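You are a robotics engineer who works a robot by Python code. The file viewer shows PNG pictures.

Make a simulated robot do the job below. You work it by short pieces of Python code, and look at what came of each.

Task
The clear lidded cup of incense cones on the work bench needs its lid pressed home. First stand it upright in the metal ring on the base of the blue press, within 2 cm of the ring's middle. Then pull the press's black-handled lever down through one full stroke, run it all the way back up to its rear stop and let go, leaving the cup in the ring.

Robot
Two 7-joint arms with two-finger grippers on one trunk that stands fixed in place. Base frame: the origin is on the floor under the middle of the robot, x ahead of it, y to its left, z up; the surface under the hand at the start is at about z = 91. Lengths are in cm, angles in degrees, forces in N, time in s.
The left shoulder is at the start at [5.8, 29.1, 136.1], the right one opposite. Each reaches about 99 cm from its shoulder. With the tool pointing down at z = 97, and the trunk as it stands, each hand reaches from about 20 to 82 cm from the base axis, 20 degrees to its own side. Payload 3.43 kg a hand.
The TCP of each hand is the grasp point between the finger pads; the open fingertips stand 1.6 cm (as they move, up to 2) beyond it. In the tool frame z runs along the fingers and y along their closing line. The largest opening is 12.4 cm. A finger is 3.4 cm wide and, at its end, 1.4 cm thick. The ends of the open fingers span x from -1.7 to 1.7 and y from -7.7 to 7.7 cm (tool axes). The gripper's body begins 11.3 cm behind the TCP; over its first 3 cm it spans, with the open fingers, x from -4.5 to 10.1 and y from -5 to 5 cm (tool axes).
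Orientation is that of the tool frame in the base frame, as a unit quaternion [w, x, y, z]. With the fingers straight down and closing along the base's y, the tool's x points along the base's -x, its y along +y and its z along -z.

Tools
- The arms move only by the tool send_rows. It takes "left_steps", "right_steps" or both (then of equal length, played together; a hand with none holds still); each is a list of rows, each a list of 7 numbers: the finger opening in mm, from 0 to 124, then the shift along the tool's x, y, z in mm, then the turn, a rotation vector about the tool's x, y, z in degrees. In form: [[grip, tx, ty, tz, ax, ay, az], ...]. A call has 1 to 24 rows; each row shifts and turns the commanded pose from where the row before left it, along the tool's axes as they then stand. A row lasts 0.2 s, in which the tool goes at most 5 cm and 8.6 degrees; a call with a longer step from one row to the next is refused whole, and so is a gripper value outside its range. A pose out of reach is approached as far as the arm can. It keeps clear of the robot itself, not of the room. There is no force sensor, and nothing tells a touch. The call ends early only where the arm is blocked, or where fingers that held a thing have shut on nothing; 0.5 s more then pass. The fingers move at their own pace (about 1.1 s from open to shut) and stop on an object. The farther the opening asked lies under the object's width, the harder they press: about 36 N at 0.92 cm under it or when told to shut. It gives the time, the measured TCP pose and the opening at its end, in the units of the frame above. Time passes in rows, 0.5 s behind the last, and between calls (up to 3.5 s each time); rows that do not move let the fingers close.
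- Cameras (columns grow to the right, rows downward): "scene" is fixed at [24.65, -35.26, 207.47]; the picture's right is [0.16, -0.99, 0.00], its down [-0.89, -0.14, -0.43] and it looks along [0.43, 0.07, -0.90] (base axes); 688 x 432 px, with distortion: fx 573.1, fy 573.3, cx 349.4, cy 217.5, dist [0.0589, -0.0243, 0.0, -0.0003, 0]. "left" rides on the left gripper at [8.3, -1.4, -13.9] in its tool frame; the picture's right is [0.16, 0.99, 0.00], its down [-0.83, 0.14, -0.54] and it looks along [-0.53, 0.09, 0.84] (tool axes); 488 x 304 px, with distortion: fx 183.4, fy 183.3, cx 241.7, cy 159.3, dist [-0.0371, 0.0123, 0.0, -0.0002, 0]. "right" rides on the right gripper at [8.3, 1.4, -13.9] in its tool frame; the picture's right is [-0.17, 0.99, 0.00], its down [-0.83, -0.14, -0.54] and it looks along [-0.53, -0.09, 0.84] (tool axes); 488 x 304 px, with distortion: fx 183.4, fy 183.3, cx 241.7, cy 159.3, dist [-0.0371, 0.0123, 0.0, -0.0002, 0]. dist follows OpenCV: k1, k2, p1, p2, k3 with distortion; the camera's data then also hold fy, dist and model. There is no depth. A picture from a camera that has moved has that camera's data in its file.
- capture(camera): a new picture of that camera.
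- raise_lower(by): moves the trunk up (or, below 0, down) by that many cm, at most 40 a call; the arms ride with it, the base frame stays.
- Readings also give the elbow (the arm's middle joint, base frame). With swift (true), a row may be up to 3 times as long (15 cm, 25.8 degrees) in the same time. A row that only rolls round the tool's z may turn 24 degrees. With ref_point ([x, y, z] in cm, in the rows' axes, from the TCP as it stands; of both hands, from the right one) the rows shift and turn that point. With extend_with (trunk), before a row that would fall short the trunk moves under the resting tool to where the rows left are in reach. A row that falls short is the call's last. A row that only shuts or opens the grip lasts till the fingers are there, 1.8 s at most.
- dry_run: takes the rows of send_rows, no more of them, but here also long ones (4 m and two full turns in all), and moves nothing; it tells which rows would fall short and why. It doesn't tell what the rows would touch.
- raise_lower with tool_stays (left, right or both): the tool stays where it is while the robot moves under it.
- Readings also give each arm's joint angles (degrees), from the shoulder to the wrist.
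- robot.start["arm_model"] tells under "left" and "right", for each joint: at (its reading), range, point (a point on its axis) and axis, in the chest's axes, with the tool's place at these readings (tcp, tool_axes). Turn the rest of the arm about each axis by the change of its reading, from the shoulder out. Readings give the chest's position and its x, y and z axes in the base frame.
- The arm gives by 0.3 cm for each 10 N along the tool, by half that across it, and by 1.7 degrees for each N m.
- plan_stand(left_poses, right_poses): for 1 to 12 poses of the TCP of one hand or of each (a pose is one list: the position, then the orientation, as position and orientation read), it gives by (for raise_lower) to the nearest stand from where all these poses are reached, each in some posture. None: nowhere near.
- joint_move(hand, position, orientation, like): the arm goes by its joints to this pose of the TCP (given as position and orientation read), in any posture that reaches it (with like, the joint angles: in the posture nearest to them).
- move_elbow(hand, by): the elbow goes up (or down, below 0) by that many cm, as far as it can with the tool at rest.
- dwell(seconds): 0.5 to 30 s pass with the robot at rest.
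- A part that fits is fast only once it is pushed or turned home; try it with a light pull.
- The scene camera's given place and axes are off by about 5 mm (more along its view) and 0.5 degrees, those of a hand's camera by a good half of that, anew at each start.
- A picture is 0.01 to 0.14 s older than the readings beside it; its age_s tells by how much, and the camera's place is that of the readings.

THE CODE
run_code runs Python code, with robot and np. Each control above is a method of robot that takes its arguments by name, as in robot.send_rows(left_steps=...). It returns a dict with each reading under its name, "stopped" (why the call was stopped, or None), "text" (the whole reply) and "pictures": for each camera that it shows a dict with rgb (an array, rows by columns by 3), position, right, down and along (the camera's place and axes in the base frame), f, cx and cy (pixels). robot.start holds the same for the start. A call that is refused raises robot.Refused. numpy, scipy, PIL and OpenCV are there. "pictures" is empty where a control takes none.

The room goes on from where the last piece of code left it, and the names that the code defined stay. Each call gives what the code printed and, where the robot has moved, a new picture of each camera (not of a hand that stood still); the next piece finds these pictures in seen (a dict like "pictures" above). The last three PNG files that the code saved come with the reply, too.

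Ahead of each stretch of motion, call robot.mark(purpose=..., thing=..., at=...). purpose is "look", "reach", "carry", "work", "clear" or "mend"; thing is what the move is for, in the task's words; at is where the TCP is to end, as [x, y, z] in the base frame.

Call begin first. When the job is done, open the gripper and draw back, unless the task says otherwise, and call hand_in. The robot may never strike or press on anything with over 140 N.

Request:
begin()

```text
The code runs in /workdir/runs/start0.
time: 0.0
left_position: [35.08, -4.87, 138.13]
left_orientation: [0.0, -0.001, 1.0, 0.0]
left_gripper_width: 12.38
left_joint angles: [169.6, -2.6, -95.7, 94.2, -73.6, 57.2, -167.4]
left_elbow: [26.36, 24.5, 168.37]
right_position: [31.78, -40.28, 138.08]
right_orientation: [0.0, 0.0, 1.0, 0.0]
right_gripper_width: 12.41
right_joint angles: [31.0, 142.2, 23.5, 125.0, -75.6, 59.7, 140.4]
right_elbow: [3.49, -51.86, 167.49]
trunk travel left (down, up): [-51.1, 8.0]
chest position: [3.95, -0.07, 136.85]
chest axes: [[0.9313, 0.0004, -0.3643], [-0.0004, 1.0, 0.0], [0.3643, 0.0001, 0.9313]]
at 0 s; pictures: scene, right, left
```

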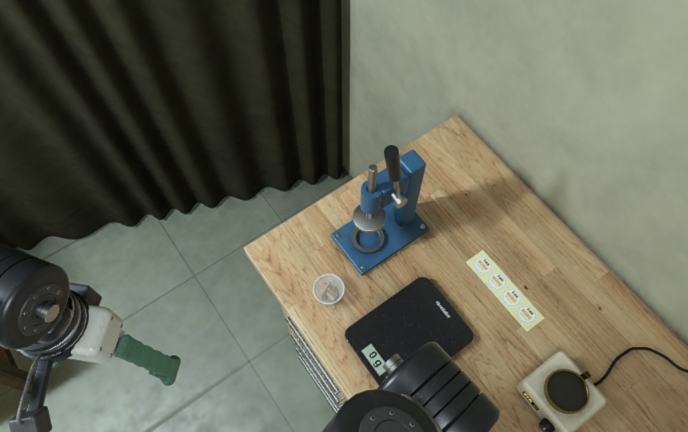

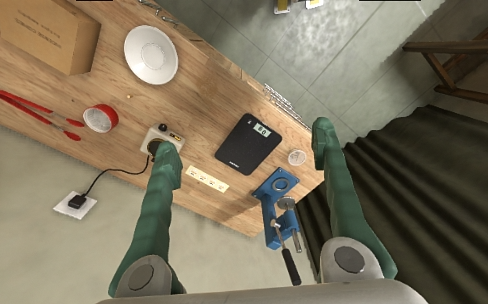

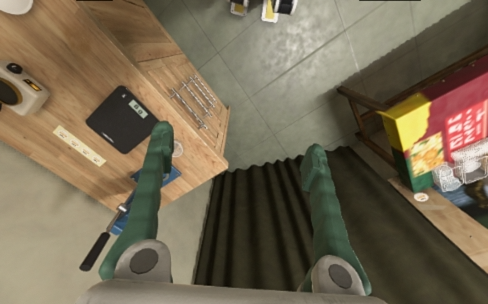

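```python
import cv2
from PIL import Image
S=robot.start
print({k:v for k,v in S.items() if k not in('pictures','text')})
for c,p in S['pictures'].items():
    print(c,{k:v for k,v in p.items() if k!='rgb'})
def crop(p,x0,y0,x1,y1,s,name,grid=None):
    im=p['rgb'] if isinstance(p,dict) else p
    c=cv2.resize(im[y0:y1,x0:x1],None,fx=s,fy=s,interpolation=cv2.INTER_CUBIC).copy()
    if grid:
        for x in range((x0//grid+1)*grid,x1,grid):
            X=int((x-x0+.5)*s); cv2.line(c,(X,0),(X,8),(255,255,0),1); cv2.putText(c,str(x),(X-12,20),0,.4,(255,255,0),1)
        for y in range((y0//grid+1)*grid,y1,grid):
            Y=int((y-y0+.5)*s); cv2.line(c,(0,Y),(8,Y),(255,255,0),1); cv2.putText(c,str(y),(10,Y+4),0,.4,(255,255,0),1)
    Image.fromarray(c).save(name)
    return c
P0=S['pictures']
crop(P0['scene'],300,135,450,315,6,'a.png',10)
crop(P0['right'],235,135,335,295,7,'b.png',10)
crop(P0['left'],70,125,210,285,7,'c.png',10)
```

```text
{'stopped': None, 'time': 0.0, 'left_position': [35.08, -4.87, 138.13], 'left_orientation': [0.0, -0.001, 1.0, 0.0], 'left_gripper_width': 12.38, 'left_joint angles': [169.6, -2.6, -95.7, 94.2, -73.6, 57.2, -167.4], 'left_elbow': [26.36, 24.5, 168.37], 'right_position': [31.78, -40.28, 138.08], 'right_orientation': [0.0, 0.0, 1.0, 0.0], 'right_gripper_width': 12.41, 'right_joint angles': [31.0, 142.2, 23.5, 125.0, -75.6, 59.7, 140.4], 'right_elbow': [3.49, -51.86, 167.49], 'trunk travel left (down, up)': [-51.1, 8.0], 'chest position': [3.95, -0.07, 136.85], 'chest axes': [[0.9313, 0.0004, -0.3643], [-0.0004, 1.0, 0.0], [0.3643, 0.0001, 0.9313]], 'arm_model': {'left': {'at': [169.6, -2.58, -95.75, 94.22, -73.61, 57.18, -167.4], 'range': [[-66.0, 170.0], [-23.0, 147.0], [-147.0, 147.0], [2.0, 144.0], [-84.0, 84.0], [-115.0, 115.0], [-172.0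, 172.0]], 'point': [[2.0, 21.6, 0.0], [2.0, 29.1, 0.0], [4.08, 28.58, 11.34], [9.23, 24.18, 37.61], [11.95, -3.37, 37.05], [19.66, -4.83, 35.4], [21.67, -4.83, 30.28]], 'axis': [[0.0, -1.0, 0.0], [-0.9836, 0.0, 0.1806], [-0.1804, 0.0449, -0.9826], [0.9794, 0.1001, -0.1753], [-0.1866, 0.118, -0.9753], [0.2025, 0.9761, 0.0793], [-0.3643, -0.0001, 0.9313]], 'slides': [False, False, False, False, False, False, False], 'tcp': [28.59, -4.83, 12.58], 'tool_axes': [[-0.9313, -0.0006, -0.3643], [-0.0006, 1.0, -0.0001], [0.3643, 0.0001, -0.9313]]}, 'right': {'at': [30.97, 142.21, 23.46, 125.05, -75.59, 59.74, 140.41], 'range': [[-66.0, 170.0], [-23.0, 147.0], [-147.0, 147.0], [2.0, 144.0], [-84.0, 84.0], [-115.0, 115.0], [-172.0, 172.0]], 'point': [[2.0, -21.61, 0.0], [2.0, -29.1, 0.0], [-2.7, -36.17, 7.82], [-11.53, -51.66, 28.26], [9.92, -35.94, 35.93], [16.37, -40.36, 34.12], [18.38, -40.36, 29.0]], 'axis': [[0.0, -1.0, 0.0], [-0.8574, 0.0, -0.5147], [-0.4067, -0.6127, 0.6776], [-0.6306, 0.725, 0.277], [0.0466, -0.3209, 0.946], [0.5933, 0.7707, 0.2322], [0.3647, -0.0002, -0.9311]], 'slides': [False, False, False, False, False, False, False], 'tcp': [25.31, -40.36, 11.31], 'tool_axes': [[-0.9311, -0.0002, -0.3647], [-0.0001, 1.0, -0.0002], [0.3647, -0.0002, -0.9311]]}}}
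scene {'position': array([ 24.65, -35.26, 207.47]), 'right': array([ 0.1557, -0.9878,  0.    ]), 'down': array([-0.8899, -0.1403, -0.434 ]), 'along': array([ 0.4287,  0.0676, -0.9009]), 'f': 573.1, 'cx': 349.4, 'cy': 217.5, 'fy': 573.3, 'dist': array([ 0.0589, -0.0243,  0.    , -0.0003,  0.    ]), 'model': 'radial', 'age_s': 0.099}
right {'position': array([ 23.3 , -38.95, 152.08]), 'right': array([ 0.1653,  0.9863, -0.001 ]), 'down': array([ 0.8305, -0.1387,  0.5395]), 'along': array([ 0.5319, -0.0901, -0.842 ]), 'f': 183.4, 'cx': 241.7, 'cy': 159.3, 'fy': 183.3, 'dist': array([-0.0371,  0.0123,  0.    , -0.0002,  0.    ]), 'model': 'radial', 'age_s': 0.109}
left {'position': array([ 26.82,  -6.21, 152.13]), 'right': array([-0.1683,  0.9857,  0.0014]), 'down': array([0.8304, 0.141 , 0.5391]), 'along': array([ 0.5312,  0.0919, -0.8423]), 'f': 183.4, 'cx': 241.7, 'cy': 159.3, 'fy': 183.3, 'dist': array([-0.0371,  0.0123,  0.    , -0.0002,  0.    ]), 'model': 'radial', 'age_s': 0.092}
at 0 s; pictures: a.png, b.png, c.png
```

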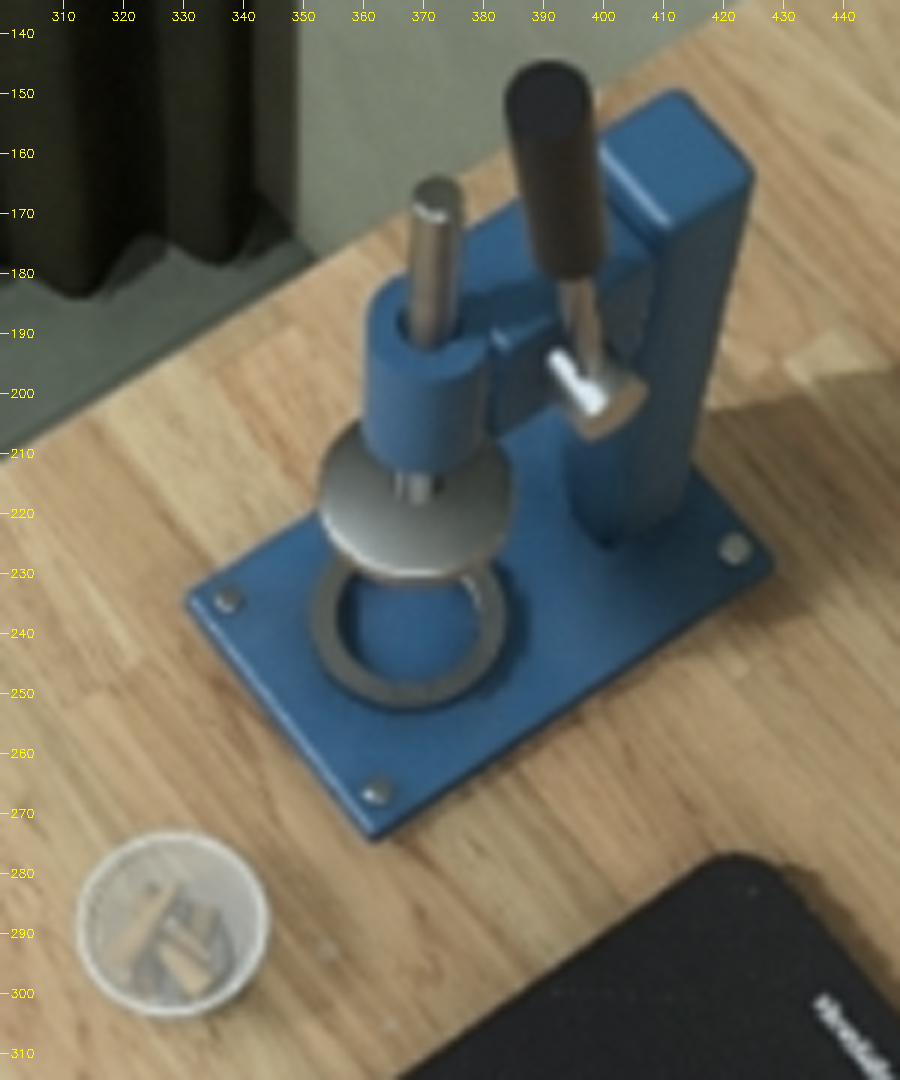

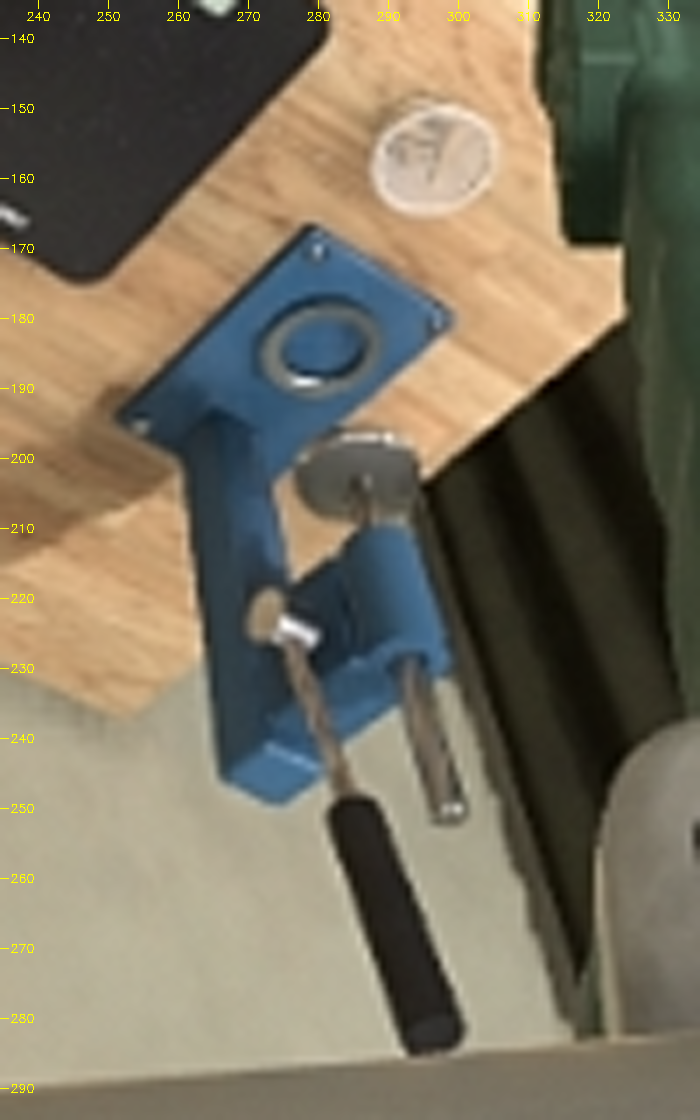

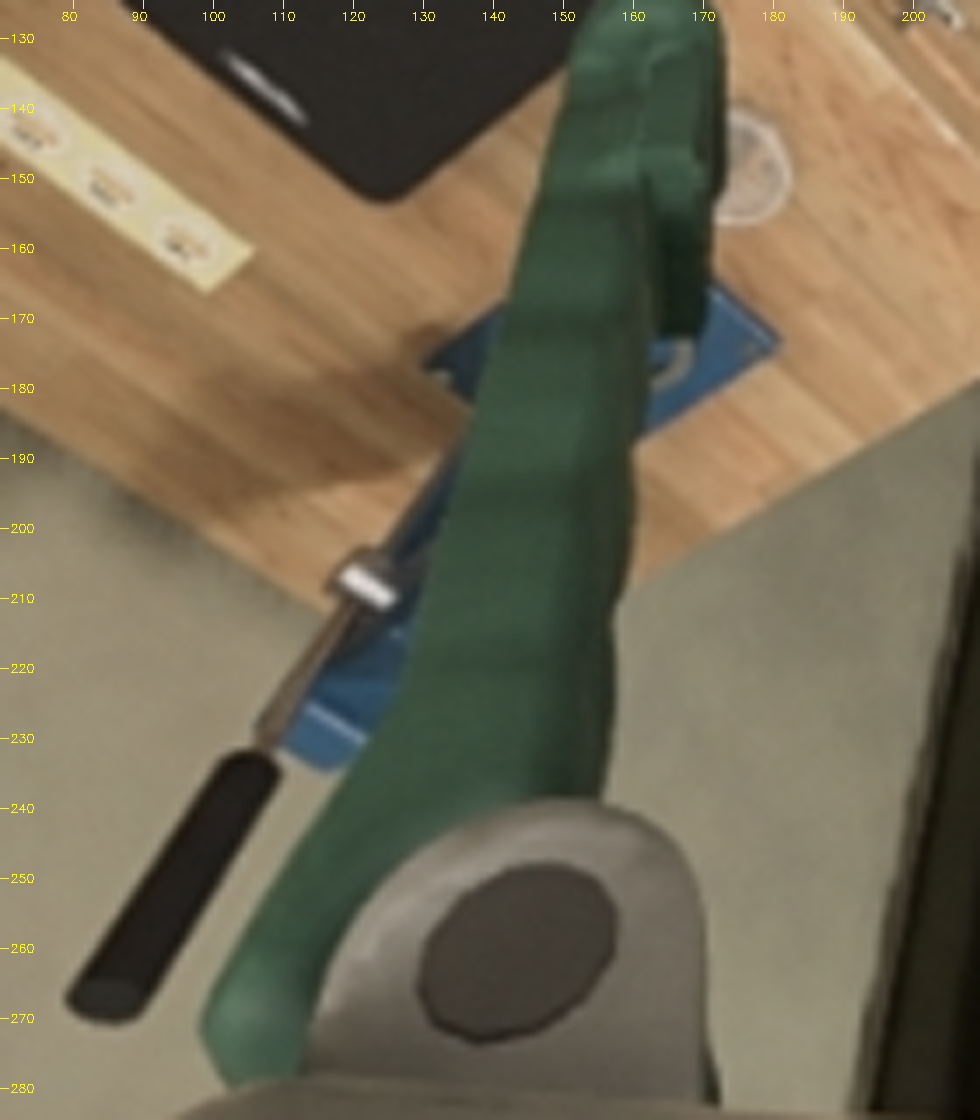

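```python
from scipy.spatial.transform import Rotation as Rot
from scipy.optimize import least_squares
np.set_printoptions(precision=2,suppress=True,linewidth=150)
def K(p): return np.array([[p['f'],0,p['cx']],[0,p.get('fy',p['f']),p['cy']],[0,0,1]])
def Rc(p): return np.array([p['right'],p['down'],p['along']])
def ray(p,uv):
    n=cv2.undistortPoints(np.array([[uv]],float),K(p),np.array(p['dist']))[0,0]
    d=Rc(p).T@np.array([n[0],n[1],1]); return np.array(p['position']),d/np.linalg.norm(d)
def proj(p,X):
    X=np.atleast_2d(X).astype(float); Xc=(X-p['position'])@Rc(p).T
    return cv2.projectPoints(Xc,np.zeros(3),np.zeros(3),K(p),np.array(p['dist']))[0][:,0]
def onz(p,uv,z):
    o,d=ray(p,uv); return o+d*(z-o[2])/d[2]
def tri(obs):
    A=np.zeros((3,3));b=np.zeros(3)
    for p,uv in obs:
        o,d=ray(p,uv);M=np.eye(3)-np.outer(d,d);A+=M;b+=M@o
    X=np.linalg.solve(A,b)
    return X,[np.round(proj(p,X)[0]-uv,1) for p,uv in obs]
sc=lambda X,Y:(P0['scene'],(300+X/6-.5,135+Y/6-.5))
ri=lambda X,Y:(P0['right'],(235+X/7-.5,135+Y/7-.5))
le=lambda X,Y:(P0['left'],(70+X/7-.5,125+Y/7-.5))
F={'cuptop':[sc(173,924),ri(434,159),le(738,168)],
'ring':[sc(409,618),ri(320,347)],
'boltFR':[sc(376,792),ri(318,249)],
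'boltFL':[sc(227,600),ri(436,320),le(757,346)],
'boltBR':[sc(735,548),ri(141,425),le(443,378)],
'cornFR':[sc(373,838),ri(312,226)],
'cornFL':[sc(186,597),ri(456,320),le(781,343)],
'cornBR':[sc(775,565),ri(114,415),le(421,365)],
'ramtop':[sc(437,198),ri(449,811)],
'hubend':[sc(615,405),ri(265,613),le(343,575)],
'htop':[sc(548,100),ri(436,1035),le(106,1000)],
'hbot':[sc(570,248),ri(352,812),le(252,770)],
'plate':[sc(417,492),ri(357,477)],
'coltopFR':[sc(668,228),ri(272,762),le(305,708)],
}
T={}
for k,o in F.items():
    X,r=tri(o);T[k]=X;print(k,X,r)
for uv in [(244,248),(457,115),(688,350),(340,403)]:
    print(onz(P0['scene'],uv,91))
print(tri([(P0['scene'],(244,248)),(P0['left'],(228.5,166))]))
```

```text
cuptop [ 62.24 -24.77  94.29] [array([-0.7, -2.4]), array([ 0.2, -0.1]), array([-0.7, -1.3])]
ring [ 74.5  -31.45  94.09] [array([ 0.2, -0. ]), array([ 0.1, -0. ])]
boltFR [ 68.05 -31.14  93.14] [array([-0.1,  0. ]), array([-0.1,  0. ])]
boltFL [ 75.06 -24.4   92.68] [array([-1.1, -1.4]), array([-0. ,  0.5]), array([-0.4, -1.2])]
boltBR [ 79.88 -42.61  93.39] [array([-0.4, -2. ]), array([0.4, 0.4]), array([-0.5, -1.5])]
cornFR [ 66.31 -31.35  93.24] [array([ 0.1, -0. ]), array([ 0.1, -0. ])]
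cornFL [ 75.01 -23.07  92.59] [array([-0.2, -1.3]), array([ 0.3, -0.2]), array([-0.4, -0.6])]
cornBR [ 79.8  -44.23  92.48] [array([-0.2, -1.7]), array([0.4, 0.7]), array([-0.4, -1.7])]
ramtop [ 75.06 -31.24 122.57] [array([-0.3,  0. ]), array([-0.2,  0. ])]
hubend [ 75.08 -37.15 112.2 ] [array([-0.7, -2. ]), array([0.4, 0.8]), array([-0.5, -2. ])]
htop [ 73.5  -33.86 131.41] [array([-1.6, -2. ]), array([-0. ,  0.1]), array([-1.1, -1.5])]
hbot [ 74.51 -35.   122.49] [array([-1.2, -2.4]), array([ 0.3, -0.1]), array([-1.2, -1.5])]
plate [ 74.45 -31.38 104.56] [array([ 0.1, -0. ]), array([ 0., -0.])]
coltopFR [ 79.4  -37.74 116.5 ] [array([-1.6, -3.5]), array([ 0.4, -1.1]), array([-2.1, -1. ])]
[69.13 -4.83 91.  ]
[111.81 -48.3   91.  ]
[ 61.61 -97.86  91.  ]
[ 40.31 -30.95  91.  ]
(array([69.49, -4.48, 90.6 ]), [array([-0.9, -1. ]), array([-0.5, -0.6])])
at 0 s; pictures: none, as the robot has not moved
```

```python
AM=S['arm_model']['right']
def fk(q,st=S,full=False):
    R=np.eye(3);t=np.zeros(3);pts=[]
    for i in range(7):
        a=np.array(AM['axis'][i]);a/=np.linalg.norm(a);p=np.array(AM['point'][i])
        pts.append(R@p+t)
        Ri=Rot.from_rotvec(a*np.radians(q[i]-AM['at'][i])).as_matrix()
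        t=R@(p-Ri@p)+t;R=R@Ri
    C=np.array(st['chest axes']).T;c=np.array(st['chest position'])
    P=C@(R@np.array(AM['tcp'])+t)+c; RR=C@R@np.array(AM['tool_axes']).T
    if full: return P,RR,np.array([C@x+c for x in pts])
    return P,RR
print(fk(AM['at'],full=True))
lo,hi=np.array(AM['range']).T
def ik(P,R,q0,st=S,w=.004):
    def f(q):
        p,r=fk(q,st);return np.r_[p-P,Rot.from_matrix(r@R.T).as_rotvec()*30,w*(q-q0), .3*((q-(lo+hi)/2)/((hi-lo)/2))**5]
    s=least_squares(f,np.clip(q0,lo+.1,hi-.1),bounds=(lo,hi));return s.x,np.linalg.norm(s.fun[:6])
def Rtool(head,tilt,roll=0):
    return (Rot.from_euler('z',head,degrees=True)*Rot.from_euler('y',180-tilt,degrees=True)*Rot.from_euler('z',roll,degrees=True)).as_matrix()
def quat(R): return np.roll(Rot.from_matrix(R).as_quat(),1).tolist()
def Rq(q): return Rot.from_quat(np.roll(q,-1)).as_matrix()
print(Rtool(0,45))
for uv in [(346,333),(423,277),(473,337),(380,383)]: print('scale',onz(P0['scene'],uv,93))
print(tri([sc(735,856),ri(82,281),le(383,200)]))
q0=np.array(AM['at'])
for head in(-20,0,20,45):
  for tilt,roll in((45,0),(62,180)):
    q=q0.copy()
    if roll:q[6]-=180
    for P in([62.2,-24.8,93.8],[74.5,-31.4,96]):
        q,e=ik(np.array(P),Rtool(head,tilt,roll),q);print(head,tilt,roll,q.round(0),round(e,2),fk(q,full=True)[2][3])
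L=np.array([.69,.724,0]);Fw=np.array([-.724,.69,0]);Z=np.array([0,0,1.]);H=np.array([75.6,-36.6,112.2])
for sg in(-1,1):
    q=q0.copy()
    if sg>0:q[6]-=180
    for a in(10,40,70,100,130):
        u=Z*np.cos(np.radians(a))+Fw*np.sin(np.radians(a));x=sg*u
        R=np.array([x,np.cross(L,x),L]).T
        q,e=ik(H+15*u,R,q);print(sg,a,q.round(0),round(e,2),fk(q,full=True)[2][3])
```

```text
(array([ 31.66, -40.42, 138.16]), array([[-1., -0.,  0.],
       [-0.,  1., -0.],
       [-0., -0., -1.]]), array([[  5.82, -21.68, 136.12],
       [  5.82, -29.17, 136.12],
       [  4.3 , -36.24, 145.12],
       [  3.53, -51.73, 167.37],
       [ 26.29, -36.  , 166.7 ],
       [ 31.64, -40.42, 162.66],
       [ 31.65, -40.42, 157.16]]))
[[-0.71  0.    0.71]
 [ 0.    1.    0.  ]
 [-0.71  0.   -0.71]]
scale [ 53.49 -30.02  93.  ]
scale [ 67.79 -44.17  93.  ]
scale [ 56.71 -55.3   93.  ]
scale [ 44.89 -38.08  93.  ]
(array([ 68.13, -44.2 ,  93.14]), [array([ 1.4, -1.9]), array([ 1.2, -0.1]), array([-0.6, -1.3])])
-20 45 0 [-66. 147.  53. 109. -46. -52. 172.] 5.2 [ 39.55 -47.95 135.75]
-20 45 0 [-66. 147.  58.  90. -43. -40. 160.] 2.58 [ 39.63 -47.82 135.98]
-20 62 180 [-66. 147.  40. 115. -19. -75. -22.] 6.99 [ 39.31 -48.36 135.22]
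-20 62 180 [-66. 147.  48.  96. -26. -59. -25.] 3.98 [ 39.46 -48.11 135.51]
0 45 0 [-65. 147.  48. 112. -31. -53. 152.] 0.02 [ 39.37 -48.29 136.17]
0 45 0 [-64. 144.  50.  91. -24. -32. 137.] 0.01 [ 38.53 -49.67 136.88]
0 62 180 [-66. 147.  32. 114.  17. -67. -60.] 2.28 [ 39.11 -48.7  134.92]
0 62 180 [-66. 146.  36.  94.   8. -50. -54.] 0.01 [ 38.87 -49.11 135.05]
20 45 0 [-60. 141.  35. 111.  -1. -37. 118.] 0.01 [ 36.96 -51.89 138.41]
20 45 0 [-60. 141.  40.  88.  -6. -14. 117.] 0.01 [ 37.12 -51.69 138.2 ]
20 62 180 [-66. 147.  18. 109.  45. -45. -84.] 0.25 [ 38.74 -49.28 134.58]
20 62 180 [-65. 142.  28.  89.  26. -25. -70.] 0.01 [ 37.21 -51.64 135.35]
45 45 0 [-58. 137.  31. 103.   7.  -8.  95.] 0.01 [ 35.22 -54.07 138.73]
45 45 0 [-62. 141.  36.  75.   4.  14.  99.] 0.01 [ 37.07 -51.83 137.2 ]
45 62 180 [-66. 138.  21.  98.  39.  -8. -92.] 0.03 [ 35.44 -53.89 134.49]
45 62 180 [-66. 147.  14.  70.  45.   5. -68.] 0.22 [ 38.64 -49.44 134.52]
-1 10 [ 63.  55. -25.  89. -32.  20.  52.] 0.01 [ 23.48 -59.79 120.58]
-1 40 [ 53.  59. -28. 103. -20.  14.  26.] 0.0 [ 19.43 -61.29 119.58]
-1 70 [ 46.  59. -34. 107. -10.  11.  -8.] 0.0 [ 17.13 -61.38 118.08]
-1 100 [ 44.  57. -42. 101.  -2.  16. -44.] 0.0 [ 16.88 -60.28 116.12]
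-1 130 [ 49.  53. -51.  86.   3.  27. -75.] 0.0 [ 19.07 -58.42 114.69]
1 10 [  63.   55.  -26.   89.  -31.   21. -127.] 0.01 [ 23.39 -59.98 120.88]
1 40 [  58.   63.  -37.  103.  -13.   14. -151.] 0.0 [ 19.47 -62.45 122.09]
1 70 [ 103.   67. -116.  106.   29.    9. -172.] 0.03 [ 23.24 -63.41 132.28]
1 100 [ 102.   44. -147.   71.   71.   16. -172.] 7.38 [ 33.83 -54.75 128.89]
1 130 [  70.   22. -126.    2.   84.   27. -172.] 7.17 [ 31.83 -41.45 110.36]
at 0 s; pictures: none, as the robot has not moved
```

```python
qn=np.array([40,40,-20,90,0,0,100.])
for head in(0,10,20,30):
  for tilt in(45,):
    R=Rtool(head,tilt);q=qn.copy()
    for P in(np.array([62.2,-24.8,93.8])-9*R[:,2],[62.2,-24.8,93.8],[74.5,-31.4,96]):
        q,e=ik(np.array(P),R,q);print(head,tilt,q.round(0),round(e,2),fk(q,full=True)[2][3])
R=Rtool(5,45);Pp=np.array([62.2,-24.8,93.8])-10*R[:,2]
rng=np.random.default_rng(0);sol=[]
for i in range(60):
    q,e=ik(Pp,R,lo+(hi-lo)*rng.random(7),w=.003)
    if e<.1: sol.append(np.r_[q,fk(q,full=True)[2][3]])
for s in sorted(sol,key=lambda s:s[0]):print(s.round(0))
```

```text
0 45 [ 90.  44. -85. 127. -78. -62. 163.] 0.08 [ 33.61 -53.75 125.45]
0 45 [ 88.  45. -93. 111. -39. -59. 128.] 0.01 [ 32.76 -54.07 124.08]
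0 45 [ 92.  44. -89.  90. -35. -40. 114.] 0.0 [ 33.99 -53.6  126.09]
10 45 [ 60.  50. -49. 127. -64. -58. 118.] 0.02 [ 23.9  -57.25 116.76]
10 45 [ 59.  47. -57. 111. -36. -54.  92.] 0.01 [ 24.65 -55.3  114.83]
10 45 [ 69.  43. -54.  88. -40. -38.  85.] 0.0 [ 29.36 -53.5  117.55]
20 45 [ 53.  55. -42. 125. -54. -46.  98.] 0.01 [ 20.36 -59.55 117.24]
20 45 [ 53.  47. -47. 110. -39. -45.  81.] 0.0 [ 22.45 -55.6  113.41]
20 45 [ 66.  42. -45.  85. -44. -30.  72.] 0.0 [ 28.48 -53.31 116.26]
30 45 [ 52.  59. -39. 122. -50. -32.  86.] 0.0 [ 18.94 -61.08 118.78]
30 45 [ 53.  48. -45. 107. -42. -34.  73.] 0.0 [ 22.15 -56.36 114.1 ]
30 45 [ 68.  43. -45.  80. -47. -20.  64.] 0.0 [ 28.95 -53.55 117.11]
[-61. 136.  56. 130. -46. -57. 155.  35. -54. 138.]
[-57. 139.  49. 130. -42. -56. 157.  36. -53. 140.]
[-56. 139.  49. 130. -41. -56. 157.  36. -53. 141.]
[-54. 141.  44. 130. -38. -56. 158.  37. -52. 142.]
[-53. 141.  44. 130. -38. -56. 158.  37. -51. 142.]
[-51. 144.  40. 130. -35. -55. 159.  37. -50. 144.]
[ 22.  -9.   7. 131. -22. -86.   8.   9. -23.  98.]
[ 23.   6. -14. 130.  27. -86. -16.  10. -32.  98.]
[ 24.   8. -18. 130.  35. -86. -20.  11. -34.  98.]
[ 25.   9. -19. 130.  38. -86. -22.  11. -34.  98.]
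[ 70.  47. -58. 129. -78. -62. 141.  28. -56. 119.]
[ 70.  48. -59. 129. -78. -62. 142.  28. -56. 119.]
[ 73.  48. -63. 129. -76. -62. 142.  28. -56. 120.]
[ 74.  49. -64. 129. -75. -62. 143.  29. -56. 120.]
[ 79.  50. -72. 129. -72. -61. 144.  29. -57. 123.]
[ 83.  50. -77. 129. -69. -60. 145.  30. -57. 124.]
[ 84.  50. -78. 129. -69. -60. 145.  30. -57. 124.]
[ 87.  51. -81. 129. -67. -60. 146.  30. -57. 125.]
[ 93.  51. -90. 130. -63. -59. 147.  31. -57. 128.]
[ 94.  51. -91. 130. -63. -59. 148.  31. -57. 128.]
[ 94.  51. -91. 130. -62. -59. 148.  32. -57. 128.]
[ 96.  51. -93. 130. -61. -59. 148.  32. -57. 129.]
[ 96.  51. -94. 130. -61. -59. 148.  32. -57. 129.]
[ 99.  50. -97. 130. -60. -59. 149.  32. -57. 130.]
[ 107.   49. -107.  130.  -55.  -58.  151.   33.  -56.  133.]
[ 108.   48. -110.  130.  -54.  -58.  151.   34.  -56.  134.]
[ 111.   48. -113.  130.  -52.  -57.  152.   34.  -56.  135.]
[ 112.   47. -114.  130.  -51.  -57.  152.   34.  -55.  135.]
at 0 s; pictures: none, as the robot has not moved
```

```python
Rg=Rtool(14,43)
Pp=np.array([56.3,-26.3,102.5])
qg,e=ik(Pp,Rg,np.array([58,50,-48,120,-55,-55,105.]));print(qg,e)
for s in np.linspace(0,1,11):
    p,r,pts=fk(q0+(qg-q0)*s,full=True);print(round(s,1),p,r[:,2],'elbow',pts[3],'cam',p+r@[10.1,0,-13])
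```

```text
[ 71.81  54.24 -57.48 127.6  -65.98 -49.13 123.34] 0.009289333191751618
0.0 [ 31.66 -40.42 138.16] [ 0. -0. -1.] elbow [  3.53 -51.73 167.37] cam [ 21.55 -40.42 151.16]
0.1 [ 34.31 -45.25 135.22] [ 0.12  0.05 -0.99] elbow [  2.43 -56.53 163.15] cam [ 22.68 -45.46 146.87]
0.2 [ 36.85 -49.03 131.3 ] [ 0.23  0.08 -0.97] elbow [  2.09 -60.6  158.23] cam [ 24.08 -49.28 141.68]
0.3 [ 39.43 -51.42 126.63] [ 0.31  0.1  -0.95] elbow [  2.59 -63.82 152.84] cam [ 25.82 -51.67 135.89]
0.4 [ 42.14 -52.19 121.56] [ 0.38  0.12 -0.92] elbow [  3.97 -66.1  147.21] cam [ 27.92 -52.49 129.84]
0.5 [ 44.98 -51.25 116.49] [ 0.43  0.13 -0.89] elbow [  6.21 -67.38 141.62] cam [ 30.28 -51.7  123.9 ]
0.6 [ 47.85 -48.64 111.8 ] [ 0.48  0.14 -0.87] elbow [  9.22 -67.63 136.31] cam [ 32.79 -49.41 118.41]
0.7 [ 50.61 -44.54 107.86] [ 0.52  0.14 -0.84] elbow [ 12.9  -66.84 131.5 ] cam [ 35.25 -45.81 113.65]
0.8 [ 53.07 -39.23 104.92] [ 0.56  0.15 -0.82] elbow [ 17.05 -65.06 127.38] cam [ 37.47 -41.19 109.8 ]
0.9 [ 55.03 -33.03 103.12] [ 0.61  0.15 -0.78] elbow [ 21.48 -62.35 124.1 ] cam [ 39.27 -35.89 106.96]
1.0 [ 56.3 -26.3 102.5] [ 0.66  0.17 -0.73] elbow [ 25.97 -58.8  121.74] cam [ 40.53 -30.24 105.11]
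at 0 s; pictures: none, as the robot has not moved
```

```python
def show(r):
    global ST
    ST=r
    print({k:v for k,v in r.items() if k.startswith('right') or k in('stopped','time','chest position')})
robot.mark(purpose='reach',thing='clear lidded cup of incense cones',at=Pp.tolist())
r=robot.joint_move(hand='right',position=Pp.tolist(),orientation=quat(Rg),like=qg.tolist());show(r);print(r['text'])
```

```text
{'stopped': None, 'time': 5.3, 'right_position': [56.23, -26.37, 102.48], 'right_orientation': [0.364, -0.112, 0.923, 0.046], 'right_gripper_width': 12.41, 'right_joint angles': [70.3, 53.9, -55.3, 127.7, -67.0, -49.3, 123.2], 'right_elbow': [25.51, -58.32, 120.93], 'chest position': [3.97, -0.07, 136.83]}
time: 5.3
left_position: [35.1, -4.86, 138.11]
left_orientation: [0.0, -0.001, 1.0, 0.0]
left_gripper_width: 12.38
left_joint angles: [169.6, -2.6, -95.7, 94.2, -73.7, 57.2, -167.4]
left_elbow: [26.33, 24.15, 168.4]
right_position: [56.23, -26.37, 102.48]
right_orientation: [0.364, -0.112, 0.923, 0.046]
right_gripper_width: 12.41
right_joint angles: [70.3, 53.9, -55.3, 127.7, -67.0, -49.3, 123.2]
right_elbow: [25.51, -58.32, 120.93]
trunk travel left (down, up): [-51.1, 8.0]
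chest position: [3.97, -0.07, 136.83]
chest axes: [[0.9311, 0.0001, -0.3648], [-0.0001, 1.0, 0.0], [0.3648, 0.0, 0.9311]]
at 5 s; pictures: scene, right
```

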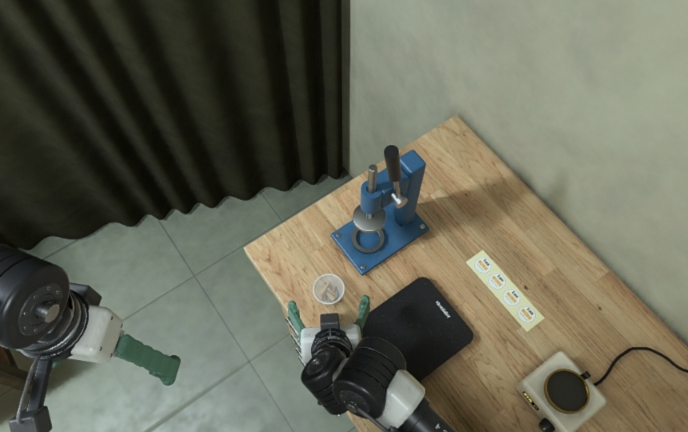

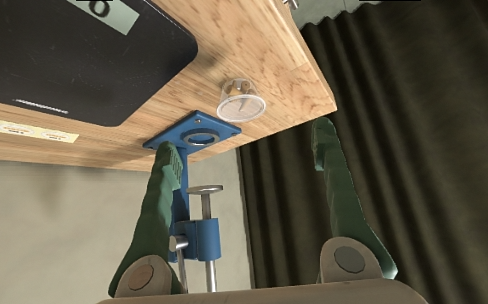

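```python
P1=dict(seen)
crop(P1['right'],135,65,280,160,8,'a.png',10)
crop(P1['right'],150,170,250,300,7,'b.png',10)
crop(P1['scene'],270,250,430,400,6,'c.png',10)
print({k:v for k,v in P1['right'].items() if k!='rgb'})
```

```text
{'position': array([ 40.83, -28.82, 106.97]), 'right': array([-0.12,  0.99,  0.12]), 'down': array([ 0.26, -0.08,  0.96]), 'along': array([ 0.96,  0.14, -0.25]), 'f': 183.4, 'cx': 241.7, 'cy': 159.3, 'fy': 183.3, 'dist': array([-0.04,  0.01,  0.  , -0.  ,  0.  ]), 'model': 'radial', 'age_s': 0.106}
at 5 s; pictures: a.png, b.png, c.png
```

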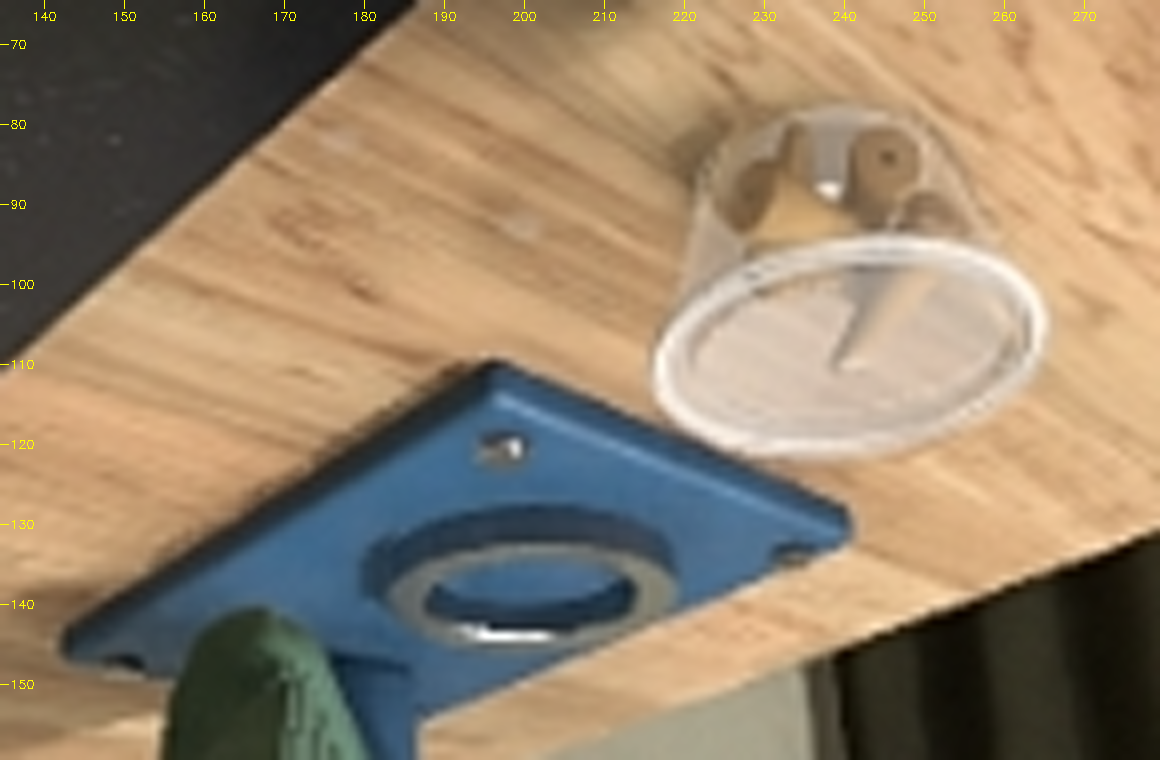

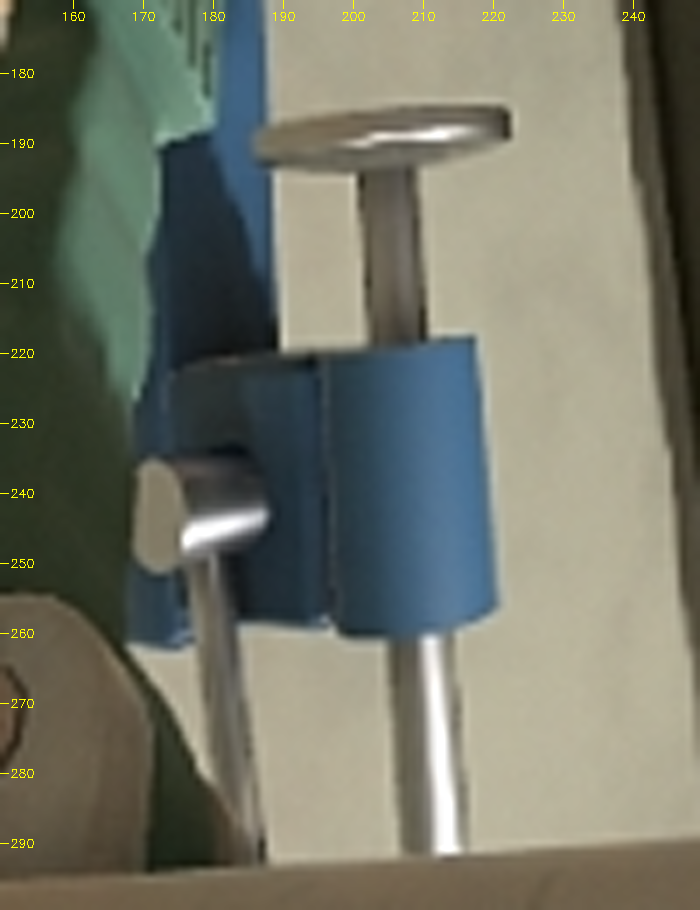

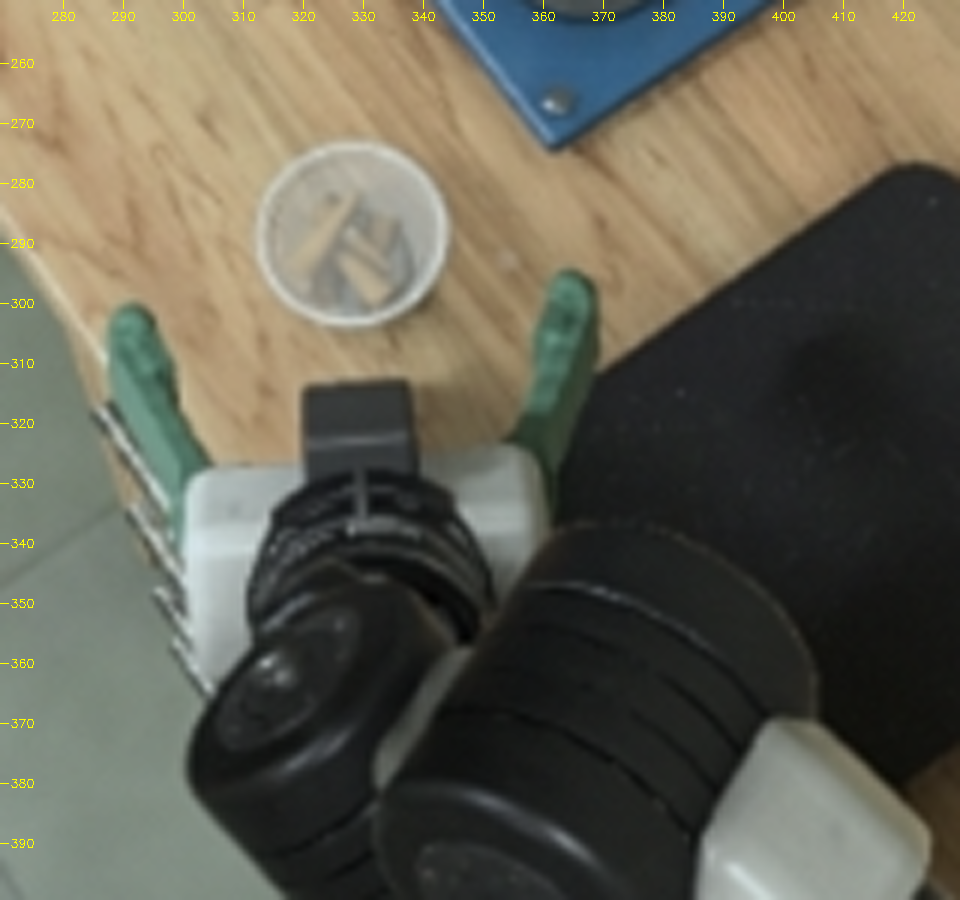

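```python
crop(P0['scene'],0,260,200,432,5,'a.png',10)
crop(P0['scene'],350,330,450,420,8,'b.png',10)
```

```text
at 5 s; pictures: a.png, b.png
```

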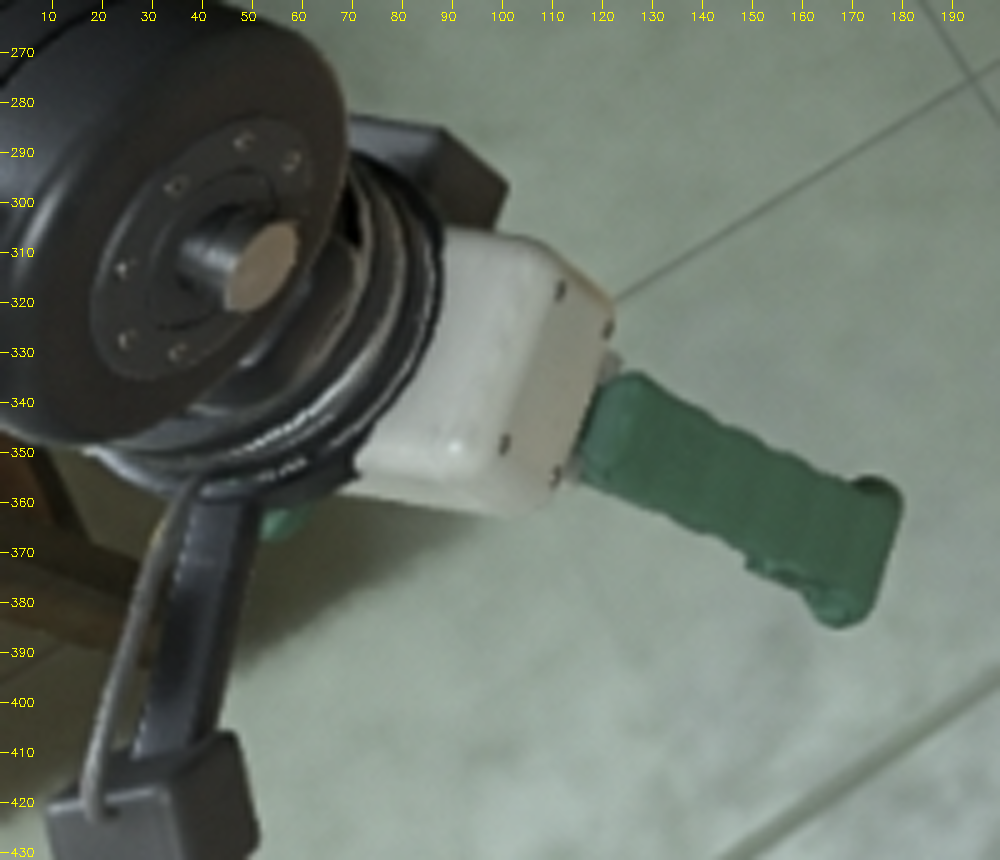

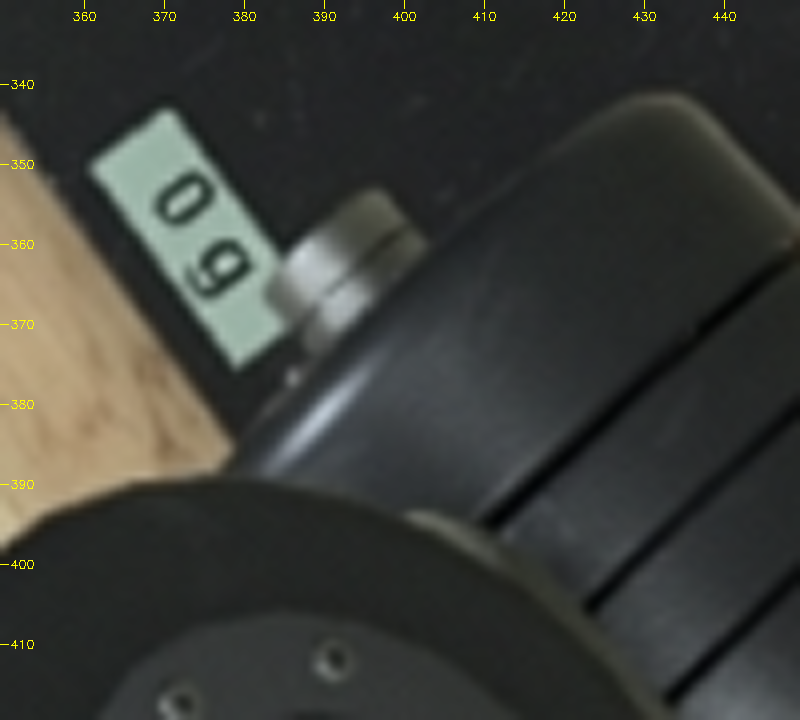

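```python
def intool(p,pos,q):
    R=Rq(q);d=dict(p);d['position']=R.T@(p['position']-np.array(pos))
    for k in('right','down','along'):d[k]=R.T@p[k]
    return d
cl=intool(P0['scene'],S['left_position'],S['left_orientation']);cr=intool(P1['scene'],ST['right_position'],ST['right_orientation'])
f5=lambda X,Y:(X/5-.5,260+Y/5-.5);f6=lambda X,Y:(270+X/6-.5,250+Y/6-.5)
print('bracket',tri([(cl,f5(509,187)),(cr,f6(410,380))]),tri([(cl,f5(443,128)),(cr,f6(413,437))]))
ra=lambda X,Y:(P1['right'],(135+X/8-.5,65+Y/8-.5))
rb=lambda X,Y:(P1['right'],(150+X/7-.5,170+Y/7-.5))
G={k:list(v) for k,v in F.items() if k not in('cuptop','ring','coltopFR')}
G['boltFR'].append(ra(504,450));G['boltFL'].append(ra(793,556));G['boltBR'].append(ra(125,664))
G['cornFR']=[sc(373,834),ri(312,230),ra(499,396)];G['cornFL'].append(ra(853,535));G['cornBR'].append(ra(62,655))
G['hubend'].append(rb(158,516));G['plate'].append(rb(384,148))
CI={'cup':[sc(77,924),sc(270,920),sc(175,830),sc(172,1018),sc(105,858),sc(242,855),sc(241,988),sc(104,990),
   ri(370,168),ri(498,152),ri(440,102),ri(428,216),
   ra(652,372),ra(1049,322),ra(810,461),ra(700,440),ra(950,428),ra(1020,380),ra(890,245),ra(760,268),ra(1000,262)],
 'ring':[sc(311,620),sc(507,618),sc(408,706),sc(340,682),sc(478,680),ri(260,356),ri(380,338),ri(325,302),ri(314,394),
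   ra(385,602),ra(679,588),ra(532,542),ra(525,647)],
 'ringin':[sc(336,620),sc(482,618),sc(408,682),ra(424,600),ra(637,590),ra(532,556)]}
def adj(p,c):
    d=dict(p);R=Rc(p);d['position']=p['position']+R.T@c[:3]
    R2=Rot.from_rotvec(np.radians(c[3:])).as_matrix()@R
    d['right'],d['down'],d['along']=R2;return d
for PP in(P0,P1):
    for k in PP:PP[k]['name']=k
names=['scene','right','left']
def bundle(G,CI,ci0):
    ks=list(G);cs=list(CI)
    x0=np.r_[np.zeros(18),np.concatenate([tri(G[k])[0] for k in ks]),np.concatenate([ci0[c] for c in cs])]
    sg=np.r_[.35,.35,.6,.35,.35,.35,[.2]*6,[.2]*6]
    def f(x):
        C={n:x[6*i:6*i+6] for i,n in enumerate(names)};res=[x[:18]/sg]
        for i,k in enumerate(ks):
            for p,uv in G[k]:res.append((proj(adj(p,C[p['name']]),x[18+3*i:21+3*i])[0]-uv)/.5)
        b=18+3*len(ks)
        for i,k in enumerate(cs):
            c=x[b+4*i:b+4*i+4]
            for p,uv in CI[k]:
                pa=adj(p,C[p['name']]);X=onz(pa,uv,c[2]);n=X-c[:3];n/=np.linalg.norm(n);Y=c[:3]+c[3]*n
                a,bb=proj(pa,[Y,Y+.01*np.cross(Z,n)]);t=(bb-a)/np.linalg.norm(bb-a);e=np.array(uv)-a
                res.append([(t[0]*e[1]-t[1]*e[0])/.6])
        return np.concatenate(res)
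    s=least_squares(f,x0,loss='soft_l1');x=s.x
    C={n:x[6*i:6*i+6] for i,n in enumerate(names)};out={k:x[18+3*i:21+3*i] for i,k in enumerate(ks)}
    b=18+3*len(ks);out.update({k:x[b+4*i:b+4*i+4] for i,k in enumerate(cs)})
    print('rms',np.sqrt(np.mean(s.fun**2)),C)
    for k,v in out.items():print(k,v)
    return C,out
CC,B=bundle(G,CI,{'cup':[62,-25,94.6,3.2],'ring':[74.5,-31.4,93.5,3.5],'ringin':[74.5,-31.4,93.5,2.6]})
A=lambda p:adj(p,CC[p['name']])
for z in(90.6,90.9,91.2):
  print(z,[np.linalg.norm(onz(A(P1['right']),ra(*uv)[1],z)[:2]-B['cup'][:2]).round(2) for uv in[(830,104),(760,122),(900,115),(703,180),(950,165)]], onz(A(P1['right']),ra(495,359)[1],z))
```

```text
bracket (array([ -3.86,  -1.71, -11.53]), [array([-3.6,  1. ]), array([ 1.5, -1.4])]) (array([ -3.94,  -1.68, -15.  ]), [array([-4.3,  1.2]), array([ 1.8, -1.6])])
rms 0.5306741697491322 {'scene': array([-0.22, -0.28, -0.31, -0.26, -0.11,  0.21]), 'right': array([ 0.01,  0.1 ,  0.04,  0.13, -0.01, -0.05]), 'left': array([-0.02, -0.04, -0.03, -0.04, -0.07, -0.21])}
boltFR [ 69.16 -31.13  92.48]
boltFL [ 75.76 -24.53  92.47]
boltBR [ 81.02 -42.8   92.27]
cornFR [ 67.82 -31.14  91.98]
cornFL [ 75.87 -23.    91.98]
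cornBR [ 80.67 -44.35  91.95]
ramtop [ 76.21 -31.1  122.16]
hubend [ 75.83 -37.28 111.8 ]
htop [ 74.14 -33.94 131.29]
hbot [ 75.15 -35.08 122.26]
plate [ 75.95 -31.24 103.4 ]
cup [ 62.51 -24.93  94.68   3.35]
ring [ 75.95 -31.24  93.14   3.59]
ringin [ 75.96 -31.26  93.1    2.64]
90.6 [np.float64(1.32), np.float64(1.46), np.float64(1.6), np.float64(2.13), np.float64(2.36)] [ 68.75 -31.22  90.6 ]
90.9 [np.float64(1.7), np.float64(1.75), np.float64(1.8), np.float64(2.1), np.float64(2.23)] [ 68.24 -31.18  90.9 ]
91.2 [np.float64(2.07), np.float64(2.08), np.float64(2.06), np.float64(2.14), np.float64(2.16)] [ 67.73 -31.13  91.2 ]
at 5 s; pictures: none, as the robot has not moved
```

```python
CP=Pp.copy();CR=Rg.copy()
def mkrows(poses,grips):
    p,R=CP.copy(),CR.copy();rows=[]
    if np.isscalar(grips):grips=[grips]*len(poses)
    for (P,RR),g in zip(poses,grips):
        rows.append([float(g),*(R.T@(P-p)*10).tolist(),*np.degrees(Rot.from_matrix(R.T@RR).as_rotvec()).tolist()]);p,R=np.array(P),RR
    return rows
def go(poses,grips,**kw):
    global CP,CR
    r=robot.send_rows(right_steps=mkrows(poses,grips),**kw);CP,CR=np.array(poses[-1][0]),poses[-1][1];show(r)
    print('err',np.array(r['right_position'])-CP,np.degrees(Rot.from_matrix(CR.T@Rq(r['right_orientation'])).as_rotvec()))
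    return r
def ease(n): 
    s=np.arange(1,n+1)/n;return s*s*(3-2*s)
def line(P,n,R=None):
    R=CR if R is None else R;rv=Rot.from_matrix(CR.T@R).as_rotvec()
    return [(CP+(np.array(P)-CP)*s,CR@Rot.from_rotvec(rv*s).as_matrix()) for s in ease(n)]
Pg=np.array([62.53,-24.9,95.0])
robot.mark(purpose='reach',thing='clear lidded cup of incense cones',at=Pg.tolist())
r=go(line(Pg,7),[110,98,88,86,86,86,86])
P2={c:robot.capture(camera=c)['pictures'][c] for c in('right','scene')}
for k in P2:P2[k]['name']=k
crop(P2['right'],170,90,330,200,6,'a.png',10)
print(proj(A(P2['right']),[B['cup'][:3],r['right_position']]))
```

```text
{'stopped': None, 'time': 7.1, 'right_position': [62.51, -24.94, 95.01], 'right_orientation': [0.364, -0.112, 0.924, 0.045], 'right_gripper_width': 8.79, 'right_joint angles': [63.1, 47.7, -57.0, 110.5, -43.7, -49.1, 96.3], 'right_elbow': [25.92, -55.62, 116.31], "right joints allow a turn about the tool's z of": [130.0, -300.0], 'chest position': [3.95, -0.07, 136.83]}
err [-0.02 -0.04  0.01] [ 0.03 -0.01  0.17]
[[243.68 150.58]
 [244.02 154.16]]
at 7 s; pictures: scene, right, a.png
```

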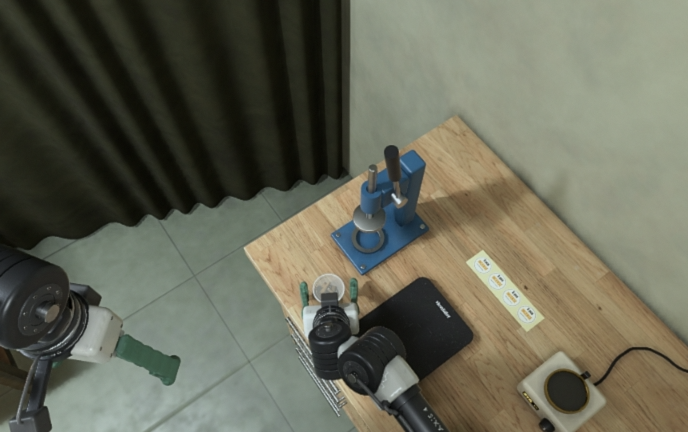

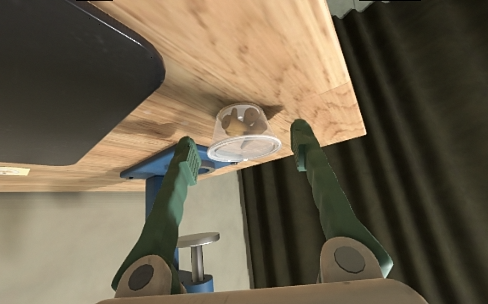

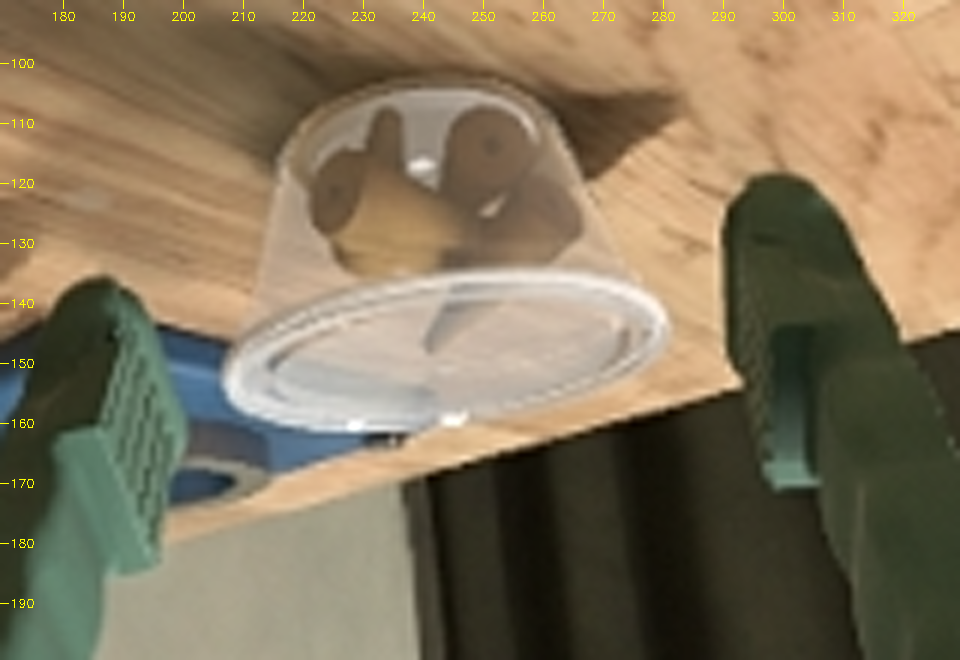

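```python
r=go([(CP,CR)],59)
def cap():
    PP={c:robot.capture(camera=c)['pictures'][c] for c in('right','scene')}
    for k in PP:PP[k]['name']=k
    return PP
P3=cap()
crop(P3['right'],170,90,330,200,6,'a.png',10)
```

```text
{'stopped': None, 'time': 7.9, 'right_position': [62.5, -24.94, 95.0], 'right_orientation': [0.364, -0.112, 0.924, 0.045], 'right_gripper_width': 6.35, 'right_joint angles': [63.1, 47.7, -57.0, 110.6, -43.6, -49.1, 96.2], 'right_elbow': [25.92, -55.62, 116.31], "right joints allow a turn about the tool's z of": [130.0, -300.0], 'chest position': [3.97, -0.07, 136.83]}
err [-0.03 -0.04  0.  ] [ 0.03 -0.01  0.17]
at 8 s; pictures: scene, right, a.png
```

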